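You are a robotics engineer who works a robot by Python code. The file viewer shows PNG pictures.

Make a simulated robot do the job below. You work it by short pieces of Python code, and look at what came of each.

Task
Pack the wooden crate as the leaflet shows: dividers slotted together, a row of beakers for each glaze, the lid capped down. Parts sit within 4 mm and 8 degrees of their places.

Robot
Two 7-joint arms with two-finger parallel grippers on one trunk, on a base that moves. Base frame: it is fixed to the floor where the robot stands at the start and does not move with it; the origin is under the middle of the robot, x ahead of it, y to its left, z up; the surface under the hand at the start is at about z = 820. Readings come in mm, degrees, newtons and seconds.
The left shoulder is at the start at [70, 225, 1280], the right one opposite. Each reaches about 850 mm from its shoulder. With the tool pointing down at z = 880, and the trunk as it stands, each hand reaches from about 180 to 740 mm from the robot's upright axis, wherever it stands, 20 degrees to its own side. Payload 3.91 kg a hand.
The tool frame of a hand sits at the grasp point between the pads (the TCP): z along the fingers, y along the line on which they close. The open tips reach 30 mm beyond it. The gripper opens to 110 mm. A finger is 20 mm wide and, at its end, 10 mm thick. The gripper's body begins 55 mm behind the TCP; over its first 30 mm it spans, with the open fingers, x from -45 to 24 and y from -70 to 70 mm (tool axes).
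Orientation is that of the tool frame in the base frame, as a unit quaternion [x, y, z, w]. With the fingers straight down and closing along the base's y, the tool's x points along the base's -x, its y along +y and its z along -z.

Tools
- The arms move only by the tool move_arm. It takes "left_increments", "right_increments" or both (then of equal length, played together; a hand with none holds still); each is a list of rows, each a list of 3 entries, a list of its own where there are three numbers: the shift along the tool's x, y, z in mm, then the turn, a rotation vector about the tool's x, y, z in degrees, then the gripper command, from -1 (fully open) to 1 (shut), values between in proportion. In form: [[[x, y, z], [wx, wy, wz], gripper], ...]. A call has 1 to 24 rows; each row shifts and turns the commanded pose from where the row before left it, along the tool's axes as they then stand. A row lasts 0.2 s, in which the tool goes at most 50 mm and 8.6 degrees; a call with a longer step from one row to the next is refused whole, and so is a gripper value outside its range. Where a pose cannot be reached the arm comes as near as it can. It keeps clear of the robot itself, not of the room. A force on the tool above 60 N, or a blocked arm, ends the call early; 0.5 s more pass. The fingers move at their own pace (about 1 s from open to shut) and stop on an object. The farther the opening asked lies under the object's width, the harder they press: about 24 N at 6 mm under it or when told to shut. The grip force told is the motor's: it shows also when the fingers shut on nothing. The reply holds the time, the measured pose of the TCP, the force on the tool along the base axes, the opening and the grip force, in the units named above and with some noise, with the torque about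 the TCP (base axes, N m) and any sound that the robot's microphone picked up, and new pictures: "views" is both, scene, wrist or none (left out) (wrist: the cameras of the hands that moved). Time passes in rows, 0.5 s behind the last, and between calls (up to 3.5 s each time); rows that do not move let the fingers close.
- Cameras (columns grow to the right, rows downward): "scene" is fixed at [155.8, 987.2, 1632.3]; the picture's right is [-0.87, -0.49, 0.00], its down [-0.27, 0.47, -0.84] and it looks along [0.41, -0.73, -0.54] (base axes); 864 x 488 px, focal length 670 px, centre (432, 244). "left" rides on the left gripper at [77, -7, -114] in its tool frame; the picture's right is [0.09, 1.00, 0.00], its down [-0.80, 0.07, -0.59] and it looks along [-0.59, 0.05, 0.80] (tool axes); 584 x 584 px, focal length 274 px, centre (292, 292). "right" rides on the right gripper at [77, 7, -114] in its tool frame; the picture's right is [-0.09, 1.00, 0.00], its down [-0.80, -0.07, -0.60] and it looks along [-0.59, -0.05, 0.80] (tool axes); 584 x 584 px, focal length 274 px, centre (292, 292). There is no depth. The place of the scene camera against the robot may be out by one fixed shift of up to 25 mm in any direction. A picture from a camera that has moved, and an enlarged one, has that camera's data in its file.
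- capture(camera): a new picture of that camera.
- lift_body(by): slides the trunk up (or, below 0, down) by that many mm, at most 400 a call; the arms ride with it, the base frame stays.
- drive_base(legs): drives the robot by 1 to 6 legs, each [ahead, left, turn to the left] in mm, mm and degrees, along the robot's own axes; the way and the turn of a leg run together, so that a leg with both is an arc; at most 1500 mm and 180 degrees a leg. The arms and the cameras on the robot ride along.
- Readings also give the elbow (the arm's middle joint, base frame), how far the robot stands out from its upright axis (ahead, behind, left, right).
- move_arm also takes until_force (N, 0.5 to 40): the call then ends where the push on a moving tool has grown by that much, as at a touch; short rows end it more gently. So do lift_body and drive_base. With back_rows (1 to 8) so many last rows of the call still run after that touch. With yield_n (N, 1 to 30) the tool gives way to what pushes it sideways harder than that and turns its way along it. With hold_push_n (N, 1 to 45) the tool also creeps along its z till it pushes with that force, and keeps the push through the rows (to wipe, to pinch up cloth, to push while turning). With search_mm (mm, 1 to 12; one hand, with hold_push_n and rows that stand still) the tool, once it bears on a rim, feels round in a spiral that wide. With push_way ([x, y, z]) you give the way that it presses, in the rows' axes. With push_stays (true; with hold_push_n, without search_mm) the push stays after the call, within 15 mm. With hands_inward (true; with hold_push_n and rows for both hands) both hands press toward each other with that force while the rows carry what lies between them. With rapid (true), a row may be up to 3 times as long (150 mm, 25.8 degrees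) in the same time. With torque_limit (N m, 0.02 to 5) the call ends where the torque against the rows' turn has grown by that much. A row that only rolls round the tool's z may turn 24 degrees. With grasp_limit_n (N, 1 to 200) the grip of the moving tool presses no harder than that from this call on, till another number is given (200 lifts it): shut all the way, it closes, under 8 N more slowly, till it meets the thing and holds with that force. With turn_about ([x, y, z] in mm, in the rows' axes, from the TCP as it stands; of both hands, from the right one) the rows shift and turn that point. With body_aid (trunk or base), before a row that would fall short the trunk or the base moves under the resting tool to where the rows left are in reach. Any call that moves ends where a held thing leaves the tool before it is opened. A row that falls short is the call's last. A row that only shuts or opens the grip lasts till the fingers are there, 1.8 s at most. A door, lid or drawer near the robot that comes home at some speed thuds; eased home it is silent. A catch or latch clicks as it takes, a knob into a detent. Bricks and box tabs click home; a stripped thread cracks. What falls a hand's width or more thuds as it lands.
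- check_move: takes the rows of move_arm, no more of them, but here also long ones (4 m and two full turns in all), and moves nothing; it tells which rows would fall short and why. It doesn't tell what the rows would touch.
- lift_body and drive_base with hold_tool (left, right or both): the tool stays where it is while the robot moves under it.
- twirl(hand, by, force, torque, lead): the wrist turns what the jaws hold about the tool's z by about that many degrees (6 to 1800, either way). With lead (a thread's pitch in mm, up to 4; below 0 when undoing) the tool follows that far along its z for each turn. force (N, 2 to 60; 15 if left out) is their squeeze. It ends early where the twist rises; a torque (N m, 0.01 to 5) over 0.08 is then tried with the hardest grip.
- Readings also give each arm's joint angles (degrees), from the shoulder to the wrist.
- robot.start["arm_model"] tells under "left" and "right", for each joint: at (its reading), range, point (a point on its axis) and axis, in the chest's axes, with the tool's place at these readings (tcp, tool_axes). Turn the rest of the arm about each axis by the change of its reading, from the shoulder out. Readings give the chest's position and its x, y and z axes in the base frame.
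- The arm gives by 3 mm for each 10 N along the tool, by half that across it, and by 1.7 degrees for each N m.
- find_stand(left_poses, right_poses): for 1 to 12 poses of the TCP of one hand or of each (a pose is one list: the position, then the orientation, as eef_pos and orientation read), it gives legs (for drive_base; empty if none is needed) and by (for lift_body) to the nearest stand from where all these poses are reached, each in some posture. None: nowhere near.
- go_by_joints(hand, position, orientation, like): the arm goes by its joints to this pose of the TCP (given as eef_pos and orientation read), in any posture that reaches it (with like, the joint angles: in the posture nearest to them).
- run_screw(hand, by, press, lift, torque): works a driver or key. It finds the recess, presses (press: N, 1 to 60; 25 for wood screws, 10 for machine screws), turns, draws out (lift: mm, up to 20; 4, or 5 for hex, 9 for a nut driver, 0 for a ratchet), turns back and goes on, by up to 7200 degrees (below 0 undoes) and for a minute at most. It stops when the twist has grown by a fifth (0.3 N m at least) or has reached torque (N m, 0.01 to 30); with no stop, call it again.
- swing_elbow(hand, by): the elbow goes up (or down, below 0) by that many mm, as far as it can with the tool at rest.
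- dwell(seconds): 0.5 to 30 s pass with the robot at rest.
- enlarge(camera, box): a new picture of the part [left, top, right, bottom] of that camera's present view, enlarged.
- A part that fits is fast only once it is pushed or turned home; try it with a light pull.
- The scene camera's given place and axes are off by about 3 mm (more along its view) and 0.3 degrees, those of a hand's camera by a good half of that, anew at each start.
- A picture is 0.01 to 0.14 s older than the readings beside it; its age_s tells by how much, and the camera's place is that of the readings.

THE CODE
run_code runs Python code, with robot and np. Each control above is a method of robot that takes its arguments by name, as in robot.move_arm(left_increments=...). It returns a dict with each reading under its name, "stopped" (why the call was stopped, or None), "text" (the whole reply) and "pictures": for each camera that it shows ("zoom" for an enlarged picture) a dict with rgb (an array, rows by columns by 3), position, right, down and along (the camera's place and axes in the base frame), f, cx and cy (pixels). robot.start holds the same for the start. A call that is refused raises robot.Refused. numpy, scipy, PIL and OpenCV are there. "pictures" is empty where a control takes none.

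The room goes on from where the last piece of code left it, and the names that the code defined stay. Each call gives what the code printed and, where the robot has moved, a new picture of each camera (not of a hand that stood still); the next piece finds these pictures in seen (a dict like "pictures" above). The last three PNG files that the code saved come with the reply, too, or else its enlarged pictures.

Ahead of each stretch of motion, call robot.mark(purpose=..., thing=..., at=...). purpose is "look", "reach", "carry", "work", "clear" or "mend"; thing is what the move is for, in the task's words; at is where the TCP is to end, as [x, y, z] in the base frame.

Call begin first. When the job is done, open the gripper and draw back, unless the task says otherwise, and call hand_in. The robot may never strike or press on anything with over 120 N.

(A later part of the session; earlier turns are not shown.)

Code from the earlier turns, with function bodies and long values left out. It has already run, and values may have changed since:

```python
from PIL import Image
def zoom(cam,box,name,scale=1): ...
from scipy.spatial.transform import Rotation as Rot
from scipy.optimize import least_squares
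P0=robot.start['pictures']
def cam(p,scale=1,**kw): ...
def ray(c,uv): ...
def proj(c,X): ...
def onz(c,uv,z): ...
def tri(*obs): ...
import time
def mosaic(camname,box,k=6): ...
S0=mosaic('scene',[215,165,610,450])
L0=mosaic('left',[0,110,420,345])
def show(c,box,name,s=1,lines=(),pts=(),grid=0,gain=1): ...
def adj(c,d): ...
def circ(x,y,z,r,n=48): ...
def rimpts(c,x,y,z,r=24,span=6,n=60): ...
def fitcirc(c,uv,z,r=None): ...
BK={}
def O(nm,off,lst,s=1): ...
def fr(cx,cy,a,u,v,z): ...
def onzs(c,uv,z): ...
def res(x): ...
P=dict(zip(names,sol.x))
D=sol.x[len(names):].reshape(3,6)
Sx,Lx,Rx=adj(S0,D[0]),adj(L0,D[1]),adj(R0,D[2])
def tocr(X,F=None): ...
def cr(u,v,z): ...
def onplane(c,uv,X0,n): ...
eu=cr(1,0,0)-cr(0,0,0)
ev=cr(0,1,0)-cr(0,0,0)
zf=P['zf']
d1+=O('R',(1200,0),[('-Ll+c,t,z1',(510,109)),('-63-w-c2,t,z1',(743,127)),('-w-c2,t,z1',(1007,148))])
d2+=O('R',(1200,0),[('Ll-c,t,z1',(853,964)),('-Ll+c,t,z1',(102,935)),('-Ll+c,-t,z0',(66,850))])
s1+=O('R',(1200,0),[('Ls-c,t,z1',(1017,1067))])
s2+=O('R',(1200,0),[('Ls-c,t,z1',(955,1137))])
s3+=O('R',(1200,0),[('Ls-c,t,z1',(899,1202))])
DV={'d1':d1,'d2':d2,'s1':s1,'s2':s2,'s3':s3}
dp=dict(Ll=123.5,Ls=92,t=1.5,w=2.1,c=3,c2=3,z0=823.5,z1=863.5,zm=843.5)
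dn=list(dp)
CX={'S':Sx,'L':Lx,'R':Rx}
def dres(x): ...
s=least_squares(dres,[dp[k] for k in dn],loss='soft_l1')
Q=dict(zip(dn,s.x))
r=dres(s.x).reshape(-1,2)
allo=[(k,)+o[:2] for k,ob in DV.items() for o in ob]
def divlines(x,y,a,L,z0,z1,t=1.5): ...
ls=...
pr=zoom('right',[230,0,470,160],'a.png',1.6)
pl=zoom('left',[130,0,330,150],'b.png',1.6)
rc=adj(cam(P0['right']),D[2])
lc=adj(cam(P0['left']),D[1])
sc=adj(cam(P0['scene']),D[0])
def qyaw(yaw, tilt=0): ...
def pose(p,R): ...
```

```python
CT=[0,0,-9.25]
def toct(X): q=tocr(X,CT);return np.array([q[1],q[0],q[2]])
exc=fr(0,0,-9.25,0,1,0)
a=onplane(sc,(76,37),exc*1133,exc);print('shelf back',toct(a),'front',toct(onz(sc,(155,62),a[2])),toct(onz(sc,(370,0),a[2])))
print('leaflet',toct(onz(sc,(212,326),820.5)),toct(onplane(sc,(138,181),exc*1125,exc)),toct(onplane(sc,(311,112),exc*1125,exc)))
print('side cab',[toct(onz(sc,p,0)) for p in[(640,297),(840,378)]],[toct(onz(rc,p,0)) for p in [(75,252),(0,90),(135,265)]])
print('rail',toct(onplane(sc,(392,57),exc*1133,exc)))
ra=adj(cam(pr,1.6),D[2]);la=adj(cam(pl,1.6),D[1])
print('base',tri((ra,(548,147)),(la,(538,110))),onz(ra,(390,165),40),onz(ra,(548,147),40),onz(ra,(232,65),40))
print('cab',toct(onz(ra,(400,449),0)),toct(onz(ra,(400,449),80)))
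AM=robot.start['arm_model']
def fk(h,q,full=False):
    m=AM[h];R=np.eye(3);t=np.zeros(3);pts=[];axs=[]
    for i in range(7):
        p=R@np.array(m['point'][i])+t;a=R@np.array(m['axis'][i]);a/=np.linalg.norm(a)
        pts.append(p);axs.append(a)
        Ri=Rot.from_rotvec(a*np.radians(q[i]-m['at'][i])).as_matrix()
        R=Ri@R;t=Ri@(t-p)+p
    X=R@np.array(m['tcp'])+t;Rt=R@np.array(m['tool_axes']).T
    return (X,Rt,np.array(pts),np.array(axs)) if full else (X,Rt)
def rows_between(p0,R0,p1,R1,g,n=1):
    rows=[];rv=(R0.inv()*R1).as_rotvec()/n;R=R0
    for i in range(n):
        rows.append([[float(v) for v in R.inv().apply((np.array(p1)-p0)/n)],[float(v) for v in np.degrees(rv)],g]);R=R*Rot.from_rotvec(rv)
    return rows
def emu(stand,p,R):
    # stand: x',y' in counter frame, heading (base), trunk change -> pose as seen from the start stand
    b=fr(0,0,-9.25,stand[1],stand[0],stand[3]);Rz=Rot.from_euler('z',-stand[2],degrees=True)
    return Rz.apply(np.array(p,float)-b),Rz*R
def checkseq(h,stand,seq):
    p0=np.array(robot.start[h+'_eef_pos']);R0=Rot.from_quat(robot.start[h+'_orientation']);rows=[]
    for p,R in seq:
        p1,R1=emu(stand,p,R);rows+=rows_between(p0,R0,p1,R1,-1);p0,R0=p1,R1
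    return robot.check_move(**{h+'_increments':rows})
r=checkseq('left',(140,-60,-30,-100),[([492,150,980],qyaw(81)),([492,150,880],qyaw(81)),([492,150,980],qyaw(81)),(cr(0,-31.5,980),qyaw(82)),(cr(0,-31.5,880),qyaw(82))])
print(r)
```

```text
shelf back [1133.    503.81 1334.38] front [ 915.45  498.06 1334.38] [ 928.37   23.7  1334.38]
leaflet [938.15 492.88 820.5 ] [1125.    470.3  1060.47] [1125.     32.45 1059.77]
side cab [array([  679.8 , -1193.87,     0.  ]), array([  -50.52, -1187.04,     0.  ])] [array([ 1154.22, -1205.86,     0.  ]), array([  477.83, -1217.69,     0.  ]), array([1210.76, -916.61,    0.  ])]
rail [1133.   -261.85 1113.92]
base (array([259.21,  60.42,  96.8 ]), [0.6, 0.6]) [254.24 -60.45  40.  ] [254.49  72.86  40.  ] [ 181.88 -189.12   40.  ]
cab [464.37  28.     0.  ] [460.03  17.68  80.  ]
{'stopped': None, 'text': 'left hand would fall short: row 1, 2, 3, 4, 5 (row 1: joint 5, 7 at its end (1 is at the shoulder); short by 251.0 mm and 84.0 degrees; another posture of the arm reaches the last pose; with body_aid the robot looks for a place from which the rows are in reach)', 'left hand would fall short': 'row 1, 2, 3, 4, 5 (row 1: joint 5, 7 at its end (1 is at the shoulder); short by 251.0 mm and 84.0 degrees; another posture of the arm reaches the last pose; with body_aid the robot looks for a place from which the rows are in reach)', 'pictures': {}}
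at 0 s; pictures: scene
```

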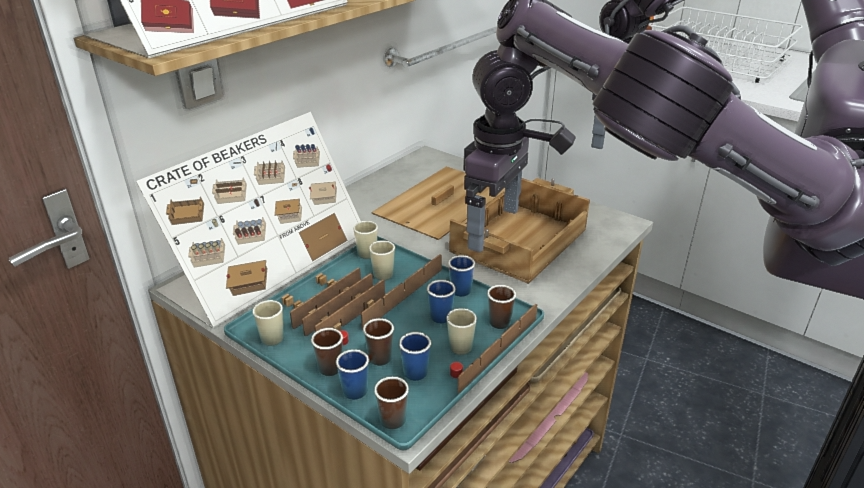

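```python
def ik(h,p,R,q0,iters=60,ns=True,lock=None):
    m=AM[h];rg=np.array(m['range']);mid=rg.mean(1);half=(rg[:,1]-rg[:,0])/2;q=np.array(q0,float);Rm=R.as_matrix()
    for it in range(iters):
        X,Rt,pts,axs=fk(h,q,True)
        e=np.r_[(p-X),200*Rot.from_matrix(Rm@Rt.T).as_rotvec()]
        J=np.vstack([np.cross(axs,X-pts).T,200*axs.T])
        n=np.linalg.norm(e)
        if n>60: e=e*60/n
        Jp=J.T@np.linalg.inv(J@J.T+25*np.eye(6))
        s=(q-mid)/half
        g=-np.sign(s)*np.abs(s)**7*0.25 if ns else 0*s
        dq=Jp@e+(np.eye(7)-np.linalg.pinv(J)@J)@g
        q=np.clip(q+np.degrees(dq),rg[:,0],rg[:,1])
        if n<0.05 and np.abs(dq).max()<2e-3: break
    X,Rt=fk(h,q)
    err=np.linalg.norm(np.r_[(p-X),200*Rot.from_matrix(Rm@Rt.T).as_rotvec()])
    return q,err,np.minimum(q-rg[:,0],rg[:,1]-q)
chest0=np.array([5.3,-0.2,1280.4])
tg={'d1':([492,150,878],-99),'d1up':([492,150,990],-99),'d2':([726,90,878],-98),'s3':([845,182,878],-99),'ld':(cr(0,-31.5,880),-97.6),'sd-':(cr(-63,0,880),-7.6),'sd+':(cr(63,0,880),-7.6),'cA':([880.6,-8,908],-60),'cC':([876,312,908],-60),'rD':([578,371,908],-60),'rA':([529,65,908],-60),'rAup':([529,65,1010],-60),'c--':(cr(-94.5,-63,912),-66.6),'c+-':(cr(94.5,-63,912),-128.6),'c-+':(cr(-94.5,63,912),-97.6),'c-+up':(cr(-94.5,63,1010),-97.6),'lid':([853.6,-306,860],-97.6),'cap-':(cr(-142,0,940),-60)}
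def evalstand(st):
    out={}
    for k,(p,yw) in tg.items():
        p1,R1=emu(st,p,qyaw(yw));q,e,mg=ik('left',p1-chest0,R1,AM['left']['at'])
        out[k]=(e,mg,q)
    return out
t=time.time()
for st in [(150,-60,-30,-100),(150,-60,-40,-100),(150,-120,-30,-100),(150,-120,-40,-100),(150,-120,-40,-50),(150,-120,-40,-150),(150,-150,-25,-150)]:
    o=evalstand(st);print(st,' '.join(f"{k}:{'X%.0f'%e if e>1 else 'j%d=%.0f'%(mg.argmin()+1,mg.min())}" for k,(e,mg,q) in o.items()))
print(time.time()-t)
```

```text
(150, -60, -30, -100) d1:X25 d1up:X65 d2:j5=4 s3:j5=6 ld:j5=16 sd-:X19 sd+:X11 cA:j5=7 cC:X51 rD:j2=16 rA:X4 rAup:X155 c--:j5=15 c+-:j5=13 c-+:j5=14 c-+up:j5=13 lid:X187 cap-:j5=13
(150, -60, -40, -100) d1:X39 d1up:X56 d2:j5=5 s3:j5=2 ld:j5=14 sd-:X38 sd+:X20 cA:j5=5 cC:j3=1 rD:j2=5 rA:X48 rAup:X66 c--:j5=14 c+-:j5=7 c-+:j5=14 c-+up:j5=12 lid:X88 cap-:j5=13
(150, -120, -30, -100) d1:j4=4 d1up:X7 d2:j5=2 s3:j5=6 ld:j5=14 sd-:X18 sd+:j7=2 cA:j5=6 cC:X147 rD:j2=19 rA:j4=1 rAup:X8 c--:j5=16 c+-:j5=8 c-+:j5=14 c-+up:j5=13 lid:X143 cap-:j5=14
(150, -120, -40, -100) d1:j2=0 d1up:X61 d2:j5=14 s3:j5=2 ld:j5=11 sd-:X33 sd+:j7=1 cA:j5=4 cC:X72 rD:j2=10 rA:X11 rAup:X27 c--:j5=13 c+-:X3 c-+:j5=13 c-+up:j5=10 lid:j3=6 cap-:j5=13
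(150, -120, -40, -50) d1:j4=8 d1up:X49 d2:j5=16 s3:j5=11 ld:j5=13 sd-:X20 sd+:j7=4 cA:j5=9 cC:X18 rD:j2=15 rA:j4=3 rAup:X28 c--:j5=14 c+-:j5=5 c-+:j5=14 c-+up:j5=11 lid:j3=1 cap-:j5=13
(150, -120, -40, -150) d1:X44 d1up:X82 d2:j5=23 s3:X35 ld:j5=9 sd-:X41 sd+:X4 cA:X4 cC:X833 rD:j2=6 rA:X28 rAup:X9 c--:j5=13 c+-:X31 c-+:j5=11 c-+up:j5=9 lid:j3=7 cap-:j5=12
(150, -150, -25, -150) d1:j4=5 d1up:j2=5 d2:X12 s3:j5=3 ld:j5=14 sd-:X15 sd+:j7=4 cA:j3=3 cC:X205 rD:j2=20 rA:j4=4 rAup:X3 c--:j5=16 c+-:j5=7 c-+:j5=14 c-+up:j5=12 lid:X161 cap-:j5=14
1.510549783706665
at 0 s; pictures: none, as the robot has not moved
```

```python
from scipy.optimize import minimize
def fkfast(h):
    m=AM[h];Pt=np.array(m['point']);Ax=np.array(m['axis']);Ax/=np.linalg.norm(Ax,axis=1)[:,None];at=np.array(m['at']);tcp=np.array(m['tcp']);TA=np.array(m['tool_axes']).T
    K=[np.array([[0,-a[2],a[1]],[a[2],0,-a[0]],[-a[1],a[0],0]]) for a in Ax];K2=[k@k for k in K];I=np.eye(3)
    def f(q):
        R=I;t=np.zeros(3);pts=np.zeros((7,3));axs=np.zeros((7,3));th=np.radians(q-at)
        for i in range(7):
            pts[i]=R@Pt[i]+t;axs[i]=R@Ax[i]
            R=R@(I+np.sin(th[i])*K[i]+(1-np.cos(th[i]))*K2[i]);t=pts[i]-R@Pt[i]
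        return R@tcp+t,R@TA,pts,axs
    return f
FK={h:fkfast(h) for h in AM}
def best(h,p,R,q0,cap=25,free7=False):
    rg=np.array(AM[h]['range'],float)
    if free7: rg[6]=[-900,900]
    Rm=R.as_matrix();f=FK[h]
    def con(x):
        X,Rt,_,_=f(x[:7]*10);return np.r_[(X-p)/100,Rot.from_matrix(Rt@Rm.T).as_rotvec()]
    def jac(x):
        X,Rt,pts,axs=f(x[:7]*10);return np.c_[np.vstack([np.cross(axs,X-pts).T/100,axs.T])*np.radians(10),np.zeros(6)]
    A=np.r_[np.c_[np.eye(7),-np.ones(7)],np.c_[-np.eye(7),-np.ones(7)]];b=np.r_[-rg[:,0],rg[:,1]]/10
    q,e,mg=ik(h,p,R,q0,iters=25,ns=False)
    s=minimize(lambda x:-x[7],np.r_[q/10,-1],jac=lambda x:np.r_[np.zeros(7),-1],method='SLSQP',bounds=[(None,None)]*7+[(-6,cap/10)],constraints=[dict(type='eq',fun=con,jac=jac),dict(type='ineq',fun=lambda x:A@x+b,jac=lambda x:A)],options=dict(maxiter=40,ftol=1e-3))
    ok=np.abs(con(s.x)).max()<0.01
    return (s.x[7]*10 if ok else -99),s.x[:7]*10
qs=np.array(AM['left']['at'])
for dz in(-400,-330,-260,-190):
    print('z rel',dz)
    for az in(-50,-25,0,25,50,75):
        row=[];q=qs
        for r_ in(200,250,300,400,500,550,580,610,640,660):
            p=np.array([65+r_*np.cos(np.radians(az)),225+r_*np.sin(np.radians(az)),dz])
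            m,q=best('left',p,qyaw(az-80),qs,free7=True);row.append('%4.0f'%m)
        print('%4d'%az,' '.join(row))
```

```text
z rel -400
 -50   11   19   25   17    6   -6  -20  -26  -99  -99
 -25   12   19   24   25   24   16    5  -18  -99  -99
   0   12   19   23   24   24   22   19  -14  -99  -99
  25   11   19   22   23   24   23   21   -9  -99  -99
  50   11   19   25   25   23   24   23   -0  -99  -99
  75   11   18   25   25   25   25   25   15  -99  -99
z rel -330
 -50    2   11   20   18    6   -4  -15  -23  -30  -99
 -25    2   11   20   24   23   18   10   -4  -28  -99
   0    1   11   19   21   21   20   17   -3  -26  -99
  25    2    7   10   15   18   18   17   -3  -23  -99
  50    2   11   20   25   11   15   15   -0  -14  -99
  75    2   10   16   25   25   25   11   10    2  -99
z rel -260
 -50   -6    5   15   19    7   -3  -13  -21  -26  -99
 -25   -6    5   15   24   23   19   11    1  -19  -99
   0   -5    5   15   17   18   16   14   -2  -22  -99
  25   -4   -7   -0    8   12   12   11   -5  -24  -99
  50   -4    5   15   25    0    6    7   -8  -18  -99
  75   -4    5   10   19   25   25   -4   -5   -7  -99
z rel -190
 -50   -7    3   13   21    7   -4  -12  -18  -23  -26
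 -25   -7    3   13   24   22   18   10   -1  -17  -29
   0   -7    3   13   15   15   13   10   -8  -24  -32
  25   -7  -15   -7    2    7    7    5  -15  -29  -33
  50   -7    3   13   21   -8   -2   -1  -24  -23  -33
  75   -7    1    5   13   22   25  -14  -19  -27  -34
at 0 s; pictures: none, as the robot has not moved
```

```python
for i in range(3):
    r=robot.capture(camera='left');print(r.keys(),r['text'][:300],r['pictures']['left']['position'],r['pictures']['left']['along'])
def standfor(sh,hd,dz=0):
    a=np.radians(hd);return (sh[0]-70*np.cos(a)+225*np.sin(a),sh[1]-70*np.sin(a)-225*np.cos(a),hd-9.25,dz)
def B(k,z): return [P[k+'x'],P[k+'y'],z]
tgA={'d2':([726,90,875],-98),'s3':([845,182,875],-99),'s3u':([845,182,960],-99),'ld':(cr(0,-31.5,880),-97.6),'sd+':(cr(63,0,880),-187.6),'sd+u':(cr(63,0,980),-187.6),'cA':(B('cA',908),-98),'cAu':(B('cA',990),-98),'cC':(B('cC',908),-98),'cCu':(B('cC',990),-98),'cDu':(B('cD',990),-98),'rD':(B('rD',908),-98),'rC':(B('rC',908),-98),'c--':(cr(-94.5,-63,912),-66.6),'c+-':(cr(94.5,-63,912),-128.6),'c+-u':(cr(94.5,-63,1000),-128.6),'c-+u':(cr(-94.5,63,1000),-97.6),'rAu':(B('rA',990),-98),'lid':([853.6,-306,860],-97.6),'lidu':([853.6,-306,960],-97.6),'cap2':([758,255,860],-98),'cap1':([538,228,860],-98)}
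def ev(st,tgs):
    out=[]
    for k,(p,yw) in tgs.items():
        p1,R1=emu(st,p,qyaw(yw));m,q=best('left',p1-chest0,R1,qs);out.append('%s:%.0f'%(k,m))
    return ' '.join(out)
for sh,hd,dz in [((335,-30),-35,0),((335,10),-35,0),((320,130),-30,0),((330,130),-35,0),((335,180),-35,0),((335,180),-35,-30),((335,140),-35,-30),((345,-50),-40,-30)]:
    st=standfor(sh,hd,dz);print(sh,np.array(st));print('   ',ev(st,tgA))
```

```text
dict_keys(['stopped', 'text', 'taken', 'pictures']) taken [ 407.9  218.5 1275.7] [ 0.59  0.05 -0.8 ]
dict_keys(['stopped', 'text', 'taken', 'pictures']) taken [ 407.9  218.5 1275.7] [ 0.59  0.05 -0.8 ]
dict_keys(['stopped', 'text', 'taken', 'pictures']) taken [ 407.9  218.5 1275.7] [ 0.59  0.05 -0.8 ]
(335, -30) [ 148.6  -174.16  -44.25    0.  ]
    d2:25 s3:25 s3u:11 ld:22 sd+:21 sd+u:2 cA:20 cAu:9 cC:-99 cCu:-99 cDu:4 rD:23 rC:25 c--:21 c+-:14 c+-u:5 c-+u:16 rAu:3 lid:22 lidu:17 cap2:25 cap1:25
(335, 10) [ 148.6  -134.16  -44.25    0.  ]
    d2:25 s3:25 s3u:8 ld:23 sd+:22 sd+u:9 cA:20 cAu:10 cC:-99 cCu:-1 cDu:3 rD:25 rC:25 c--:22 c+-:14 c+-u:6 c-+u:18 rAu:3 lid:11 lidu:16 cap2:8 cap1:25
(320, 130) [146.88 -29.86 -39.25   0.  ]
    d2:22 s3:24 s3u:11 ld:24 sd+:24 sd+u:19 cA:21 cAu:14 cC:21 cCu:9 cDu:6 rD:22 rC:25 c--:24 c+-:21 c+-u:17 c-+u:20 rAu:-3 lid:-99 lidu:-27 cap2:25 cap1:21
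(330, 130) [143.6  -14.16 -44.25   0.  ]
    d2:25 s3:24 s3u:7 ld:24 sd+:24 sd+u:18 cA:21 cAu:13 cC:21 cCu:6 cDu:4 rD:23 rC:25 c--:24 c+-:21 c+-u:15 c-+u:20 rAu:-5 lid:-99 lidu:-20 cap2:25 cap1:19
(335, 180) [148.6   35.84 -44.25   0.  ]
    d2:22 s3:23 s3u:8 ld:25 sd+:24 sd+u:20 cA:21 cAu:14 cC:19 cCu:2 cDu:-1 rD:19 rC:25 c--:24 c+-:22 c+-u:19 c-+u:19 rAu:-6 lid:-99 lidu:-99 cap2:25 cap1:14
(335, 180) [148.6   35.84 -44.25 -30.  ]
    d2:16 s3:18 s3u:2 ld:24 sd+:23 sd+u:19 cA:18 cAu:11 cC:13 cCu:-4 cDu:-3 rD:13 rC:25 c--:24 c+-:21 c+-u:18 c-+u:18 rAu:-9 lid:-99 lidu:-99 cap2:25 cap1:10
(335, 140) [148.6   -4.16 -44.25 -30.  ]
    d2:25 s3:18 s3u:-0 ld:23 sd+:22 sd+u:17 cA:18 cAu:10 cC:14 cCu:-1 cDu:0 rD:17 rC:25 c--:24 c+-:19 c+-u:14 c-+u:19 rAu:-9 lid:-99 lidu:-19 cap2:25 cap1:13
(345, -50) [ 146.75 -177.36  -49.25  -30.  ]
    d2:25 s3:25 s3u:3 ld:17 sd+:23 sd+u:15 cA:15 cAu:2 cC:-99 cCu:-99 cDu:-7 rD:19 rC:25 c--:18 c+-:9 c+-u:1 c-+u:12 rAu:-8 lid:22 lidu:14 cap2:13 cap1:25
at 0 s; pictures: none, as the robot has not moved
```

```python
stA=standfor((320,130),-30,20);stB=standfor((335,-30),-35,20);st0=(0,0,0,0)
def checkseq2(h,seq,start=None):
    s=start or robot.start
    p0=np.array(s[h+'_eef_pos']);R0=Rot.from_quat(s[h+'_orientation']);rows=[]
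    for st,p,yw in seq:
        p1,R1=emu(st,p,qyaw(yw));rows+=rows_between(p0,R0,p1,R1,-1);p0,R0=p1,R1
    return robot.check_move(**{h+'_increments':rows})['text']
pre=[(st0,[492,150,935],-99),(st0,[492,150,872],-99),(st0,[492,150,985],-99),(stA,cr(0,-31.5,985),-97.6)]
def ud(st,p,z0,z1,yw): return [(st,[p[0],p[1],z1],yw),(st,[p[0],p[1],z0],yw),(st,[p[0],p[1],z1],yw)]
print(checkseq2('left',pre+ud(stA,cr(0,-31.5,0),876,980,-97.6)+ud(stA,[726,90],872,980,-98)+ud(stA,cr(0,31.5,0),876,980,-97.6)+ud(stA,[845,182],872,970,-99)+ud(stA,cr(63,0,0),876,980,-187.6)))
print(checkseq2('left',pre+ud(stA,B('cC',0),908,1000,-98)+ud(stA,cr(-94.5,0,0),912,1000,-66)+ud(stA,B('cA',0),908,1000,-98)+ud(stA,cr(94.5,0,0),912,1000,-128)))
print(checkseq2('left',pre+ud(stA,B('cD',0),908,1000,-98)+ud(stA,cr(-94.5,-63,0),912,1000,-66)+ud(stA,B('rD',0),908,1000,-98)+ud(stA,cr(94.5,-63,0),912,1000,-128)+ud(stA,B('rA',0),908,980,-128)))
print(checkseq2('left',pre+ud(stB,B('rA',0),908,1000,-128)+ud(stB,cr(94.5,-63,0),912,1000,-128)+ud(stB,[853.6,-306],858,970,-97.6)+ud(stB,cr(0,0,0),938,970,-97.6)+ud(stB,[758,255],860,990,-97.6)+ud(stB,cr(-142,0,0),940,990,-97.6)))
```

```text
every row is in reach
every row is in reach
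left hand would fall short: row 17 (row 17: joint 4, 5 at its end (1 is at the shoulder); short by 12.0 mm and 0.0 degrees; another posture of the arm reaches the last pose; with body_aid the robot looks for a place from which the rows are in reach)
every row is in reach
at 0 s; pictures: scene
```

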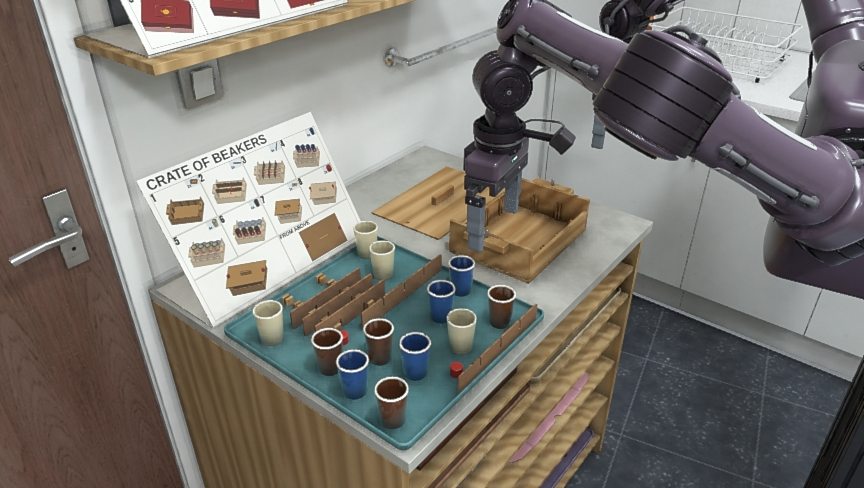

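```python
ST=robot.start;H='left'
def cur(h='left'): return np.array(ST[h+'_eef_pos'],float),Rot.from_quat(ST[h+'_orientation'])
def yawof(R):
    x=R.apply([1,0,0]);a=np.degrees(np.arctan2(-x[1],-x[0]));return a-360 if a>60 else a
def tiltof(R): return np.degrees(R.apply([0,0,1])[:2])
def gop(mm): return float(np.clip(1-2*mm/110,-1,1))
def plan(wps,g,h='left',v=42,w=8.0,rad=30,ramp=1.5,start=None,nmin=1):
    p0,R0=start or cur(h)
    ps=[p0]+[np.array(a[0],float) for a in wps]
    Rs=[R0]+[(a[1] if isinstance(a[1],Rot) else qyaw(a[1])) for a in wps]
    rv=[np.zeros(3)]+[np.degrees((R*R0.inv()).as_rotvec()) for R in Rs[1:]]
    K=[np.r_[p,r] for p,r in zip(ps,rv)]
    pts=[K[0]]
    for i in range(1,len(K)-1):
        la,lb=np.linalg.norm(K[i][:3]-K[i-1][:3]),np.linalg.norm(K[i+1][:3]-K[i][:3])
        ri=rad[i-1] if isinstance(rad,(list,tuple)) else rad
        a=K[i]+(K[i-1]-K[i])*min(ri/max(la,1e-6),.5 if i>1 else .9);b=K[i]+(K[i+1]-K[i])*min(ri/max(lb,1e-6),.5 if i<len(K)-2 else .9)
        for t in np.linspace(0,1,12): pts.append((1-t)**2*a+2*t*(1-t)*K[i]+t*t*b)
    pts.append(K[-1]);pts=np.array(pts);d=np.diff(pts,axis=0)
    s=np.r_[0,np.cumsum(np.maximum(np.maximum(np.linalg.norm(d[:,:3],axis=1)/v,np.linalg.norm(d[:,3:],axis=1)/w),1e-9))]
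    n=nmin
    while True:
        k=np.arange(n)+.5;sp=np.minimum(1,np.minimum(k+.25,n-k+.25)/(ramp+.25)) if ramp else np.ones(n)
        if sp.sum()>=s[-1]: break
        n+=1
    ss=np.r_[0,np.cumsum(sp)]/sp.sum()*s[-1]
    Z=np.stack([np.interp(ss,s,pts[:,j]) for j in range(6)],1)
    rows=[];Rp=R0
    for i in range(n):
        Rn=Rot.from_rotvec(np.radians(Z[i+1,3:]))*R0
        gi=g(i/max(n-1,1),Z[i+1,:3]) if callable(g) else g
        rows.append([[round(float(x),3) for x in Rp.inv().apply(Z[i+1,:3]-Z[i,:3])],[round(float(x),3) for x in np.degrees((Rp.inv()*Rn).as_rotvec())],float(gi)]);Rp=Rn
    return rows
def brief(r,h='left'):
    R=Rot.from_quat(r[h+'_orientation'])
    print('t',r['time_s'],'pos',r[h+'_eef_pos'],'yaw %.2f'%yawof(R),'tilt',tiltof(R),'F',r[h+'_force'],'T',r[h+'_ft_torque'],'open',r[h+'_opening'],'grip',r[h+'_grip_force'],'q',r[h+'_joint angles'],'STOP' if r['stopped'] else '',r['stopped'] or '')
    known=('left_','right_','time_s','trunk travel','robot x','stands out','chest','stopped','text','pictures')
    ex={k:v for k,v in r.items() if not k.startswith(known)}
    if ex: print(ex)
def run(rows,h='left',**kw):
    global ST
    assert len(rows)<=24,len(rows)
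    ST=robot.move_arm(**{h+'_increments':rows},**kw);brief(ST,h);return ST
def hold(g,n=1): return [[[0,0,0],[0,0,0],float(g)] for _ in range(n)]
def mark(p,t,at): robot.mark(purpose=p,thing=t,at=[round(float(x),1) for x in at])
tgt=[Q['d1x'],Q['d1y'],935]
rows=plan([([tgt[0],tgt[1],935],Q['d1a']-90)],gop(26));print(len(rows))
mark('reach','long divider',[tgt[0],tgt[1],872])
r=run(rows);print(r['text'])
```

```text
14
t 3.3 pos [493.6, 148.2, 936.3] yaw -99.08 tilt [0.25 0.06] F [-0.4, 0.3, 0.1] T [0.01, -0.01, -0.01] open 26.1 grip 0.0 q [104.9, 28.1, -126.0, 96.0, -59.9, 9.8, 57.2]  
{"left joints allow a turn about the tool's z of": [240.0, -120.0]}
time_s: 3.3
left_eef_pos: [493.6, 148.2, 936.3]
left_orientation: [0.761, 0.649, 0.002, 0.001]
left_force: [-0.4, 0.3, 0.1]
left_ft_torque: [0.01, -0.01, -0.01]
left_opening: 26.1
left_grip_force: 0.0
left_joint angles: [104.9, 28.1, -126.0, 96.0, -59.9, 9.8, 57.2]
left_elbow: [332.0, 349.4, 1337.2]
right_eef_pos: [446.6, -204.6, 1150.3]
right_orientation: [0.0, 1.0, 0.0, -0.001]
right_force: [0.3, -1.1, 0.2]
right_ft_torque: [0.0, -0.03, -0.01]
right_opening: 110.2
right_grip_force: 0.1
right_joint angles: [-32.0, 144.3, 42.2, 113.7, -65.3, 37.2, 156.8]
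right_elbow: [218.1, -389.9, 1483.7]
left joints allow a turn about the tool's z of: [240.0, -120.0]
trunk travel left (down, up): [-775.0, 165.0]
robot x, y, heading: [-0.9, 0.6, 0.0]
stands out: [552.0, 265.0, 431.0, 467.0]
chest position: [5.7, -0.5, 1279.6]
chest axes: [[1.0, 0.0, -0.004], [0.0, 1.0, 0.0001], [0.004, -0.0001, 1.0]]
at 3 s; pictures: scene, left
```

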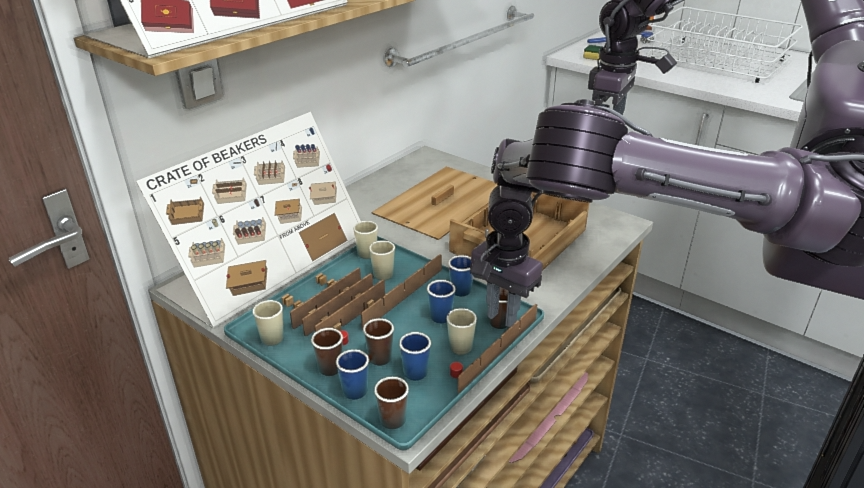

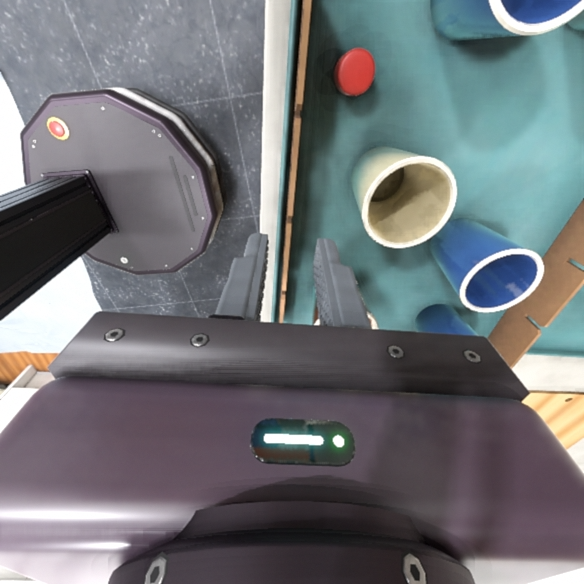

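```python
def snap(camname,box,k=4):
    c=mosaic(camname,box,k);c['tcp'],c['Rt']=cur('left');c['open']=ST['left_opening'];return c
L0['tcp'],L0['Rt']=np.array(robot.start['left_eef_pos']),Rot.from_quat(robot.start['left_orientation'])
L1=snap('left',[200,0,584,345],4)
S1=snap('scene',[455,240,560,340],6)
def mount(c):
    Ri=c['Rt'].inv();return Ri.apply(c['position']-c['tcp']),Ri.apply(np.array([c['right'],c['down'],c['along']]))
np.set_printoptions(precision=4);print(mount(L0));print(mount(L1));np.set_printoptions(precision=2)
def fingerlines(c,op=None):
    op=c['open'] if op is None else op;out=[]
    for s in(-1,1):
        y=s*op/2
        out.append({'c':(255,0,0),'p':c['tcp']+c['Rt'].apply([[10,y,-10],[10,y,30],[-10,y,30],[-10,y,-10]])})
        out.append({'c':(255,0,0),'p':c['tcp']+c['Rt'].apply([[10,y,30],[10,y+s*10,30],[-10,y+s*10,30],[-10,y,30]])})
    return out
show(L1,[0,0,1536,1380],'a.png',1,lines=ls+fingerlines(L1))
show(adj(S1,D[0]),[0,0,630,600],'b.png',2,lines=ls+fingerlines(S1))
```

```text
(array([  75.2284,   -7.2   , -114.1498]), array([[ 0.0873,  0.9962, -0.    ],
       [-0.8002,  0.0701, -0.5956],
       [-0.5933,  0.052 ,  0.8032]]))
(array([  78.2843,   -6.4506, -112.591 ]), array([[ 0.0847,  0.9963,  0.0008],
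       [-0.8001,  0.0685, -0.5959],
       [-0.5938,  0.0498,  0.803 ]]))
at 3 s; pictures: a.png, b.png
```

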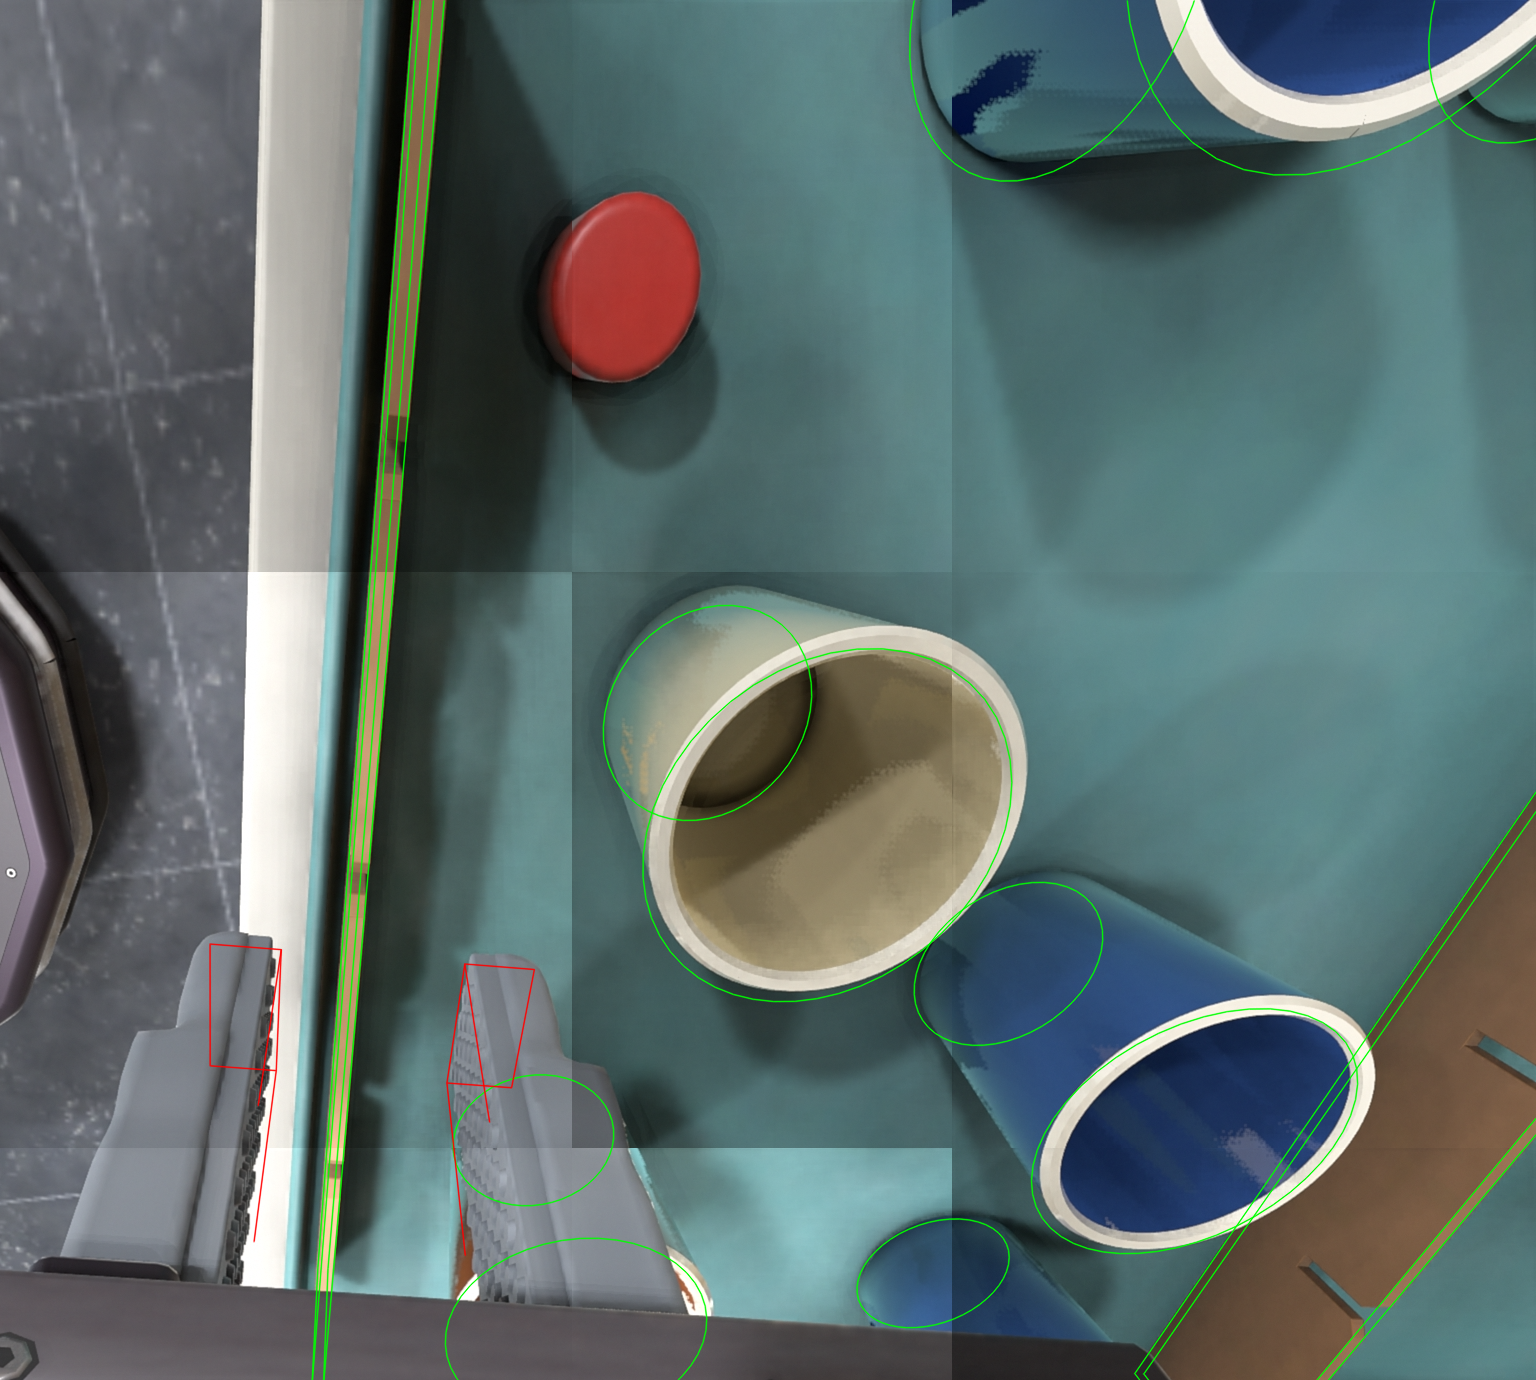

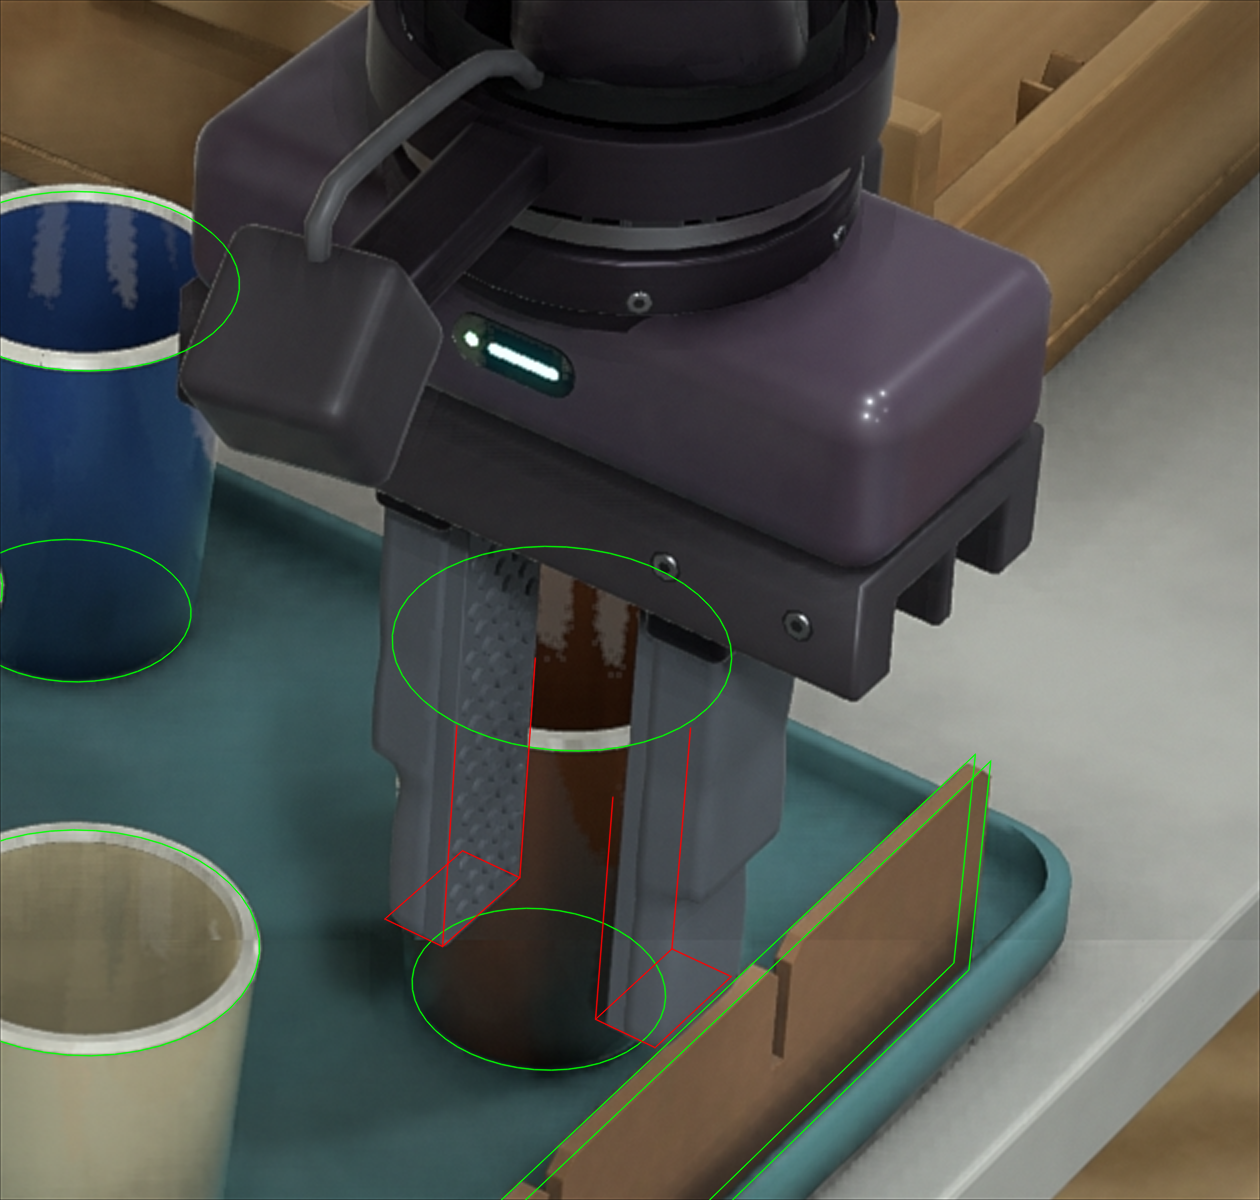

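```python
LG=snap('left',[90,220,500,380],6)
im1=show(LG,[850,40,1600,640],None,2,grid=20)
Image.fromarray(im1).save('a.png')
ims=[show(LG,[x-90,y-70,x+90,y+70],None,2,grid=20) for x,y in [(144,690),(654,720),(1836,792),(2298,816)]]
Image.fromarray(np.hstack(ims)).save('b.png')
i1=show(S0,[1480,0,1880,540],None,2,grid=20);i2=show(S1,[160,20,560,560],None,2,grid=20)
Image.fromarray(np.hstack([i1,i2])).save('c.png')
```

```text
at 3 s; pictures: a.png, b.png, c.png
```

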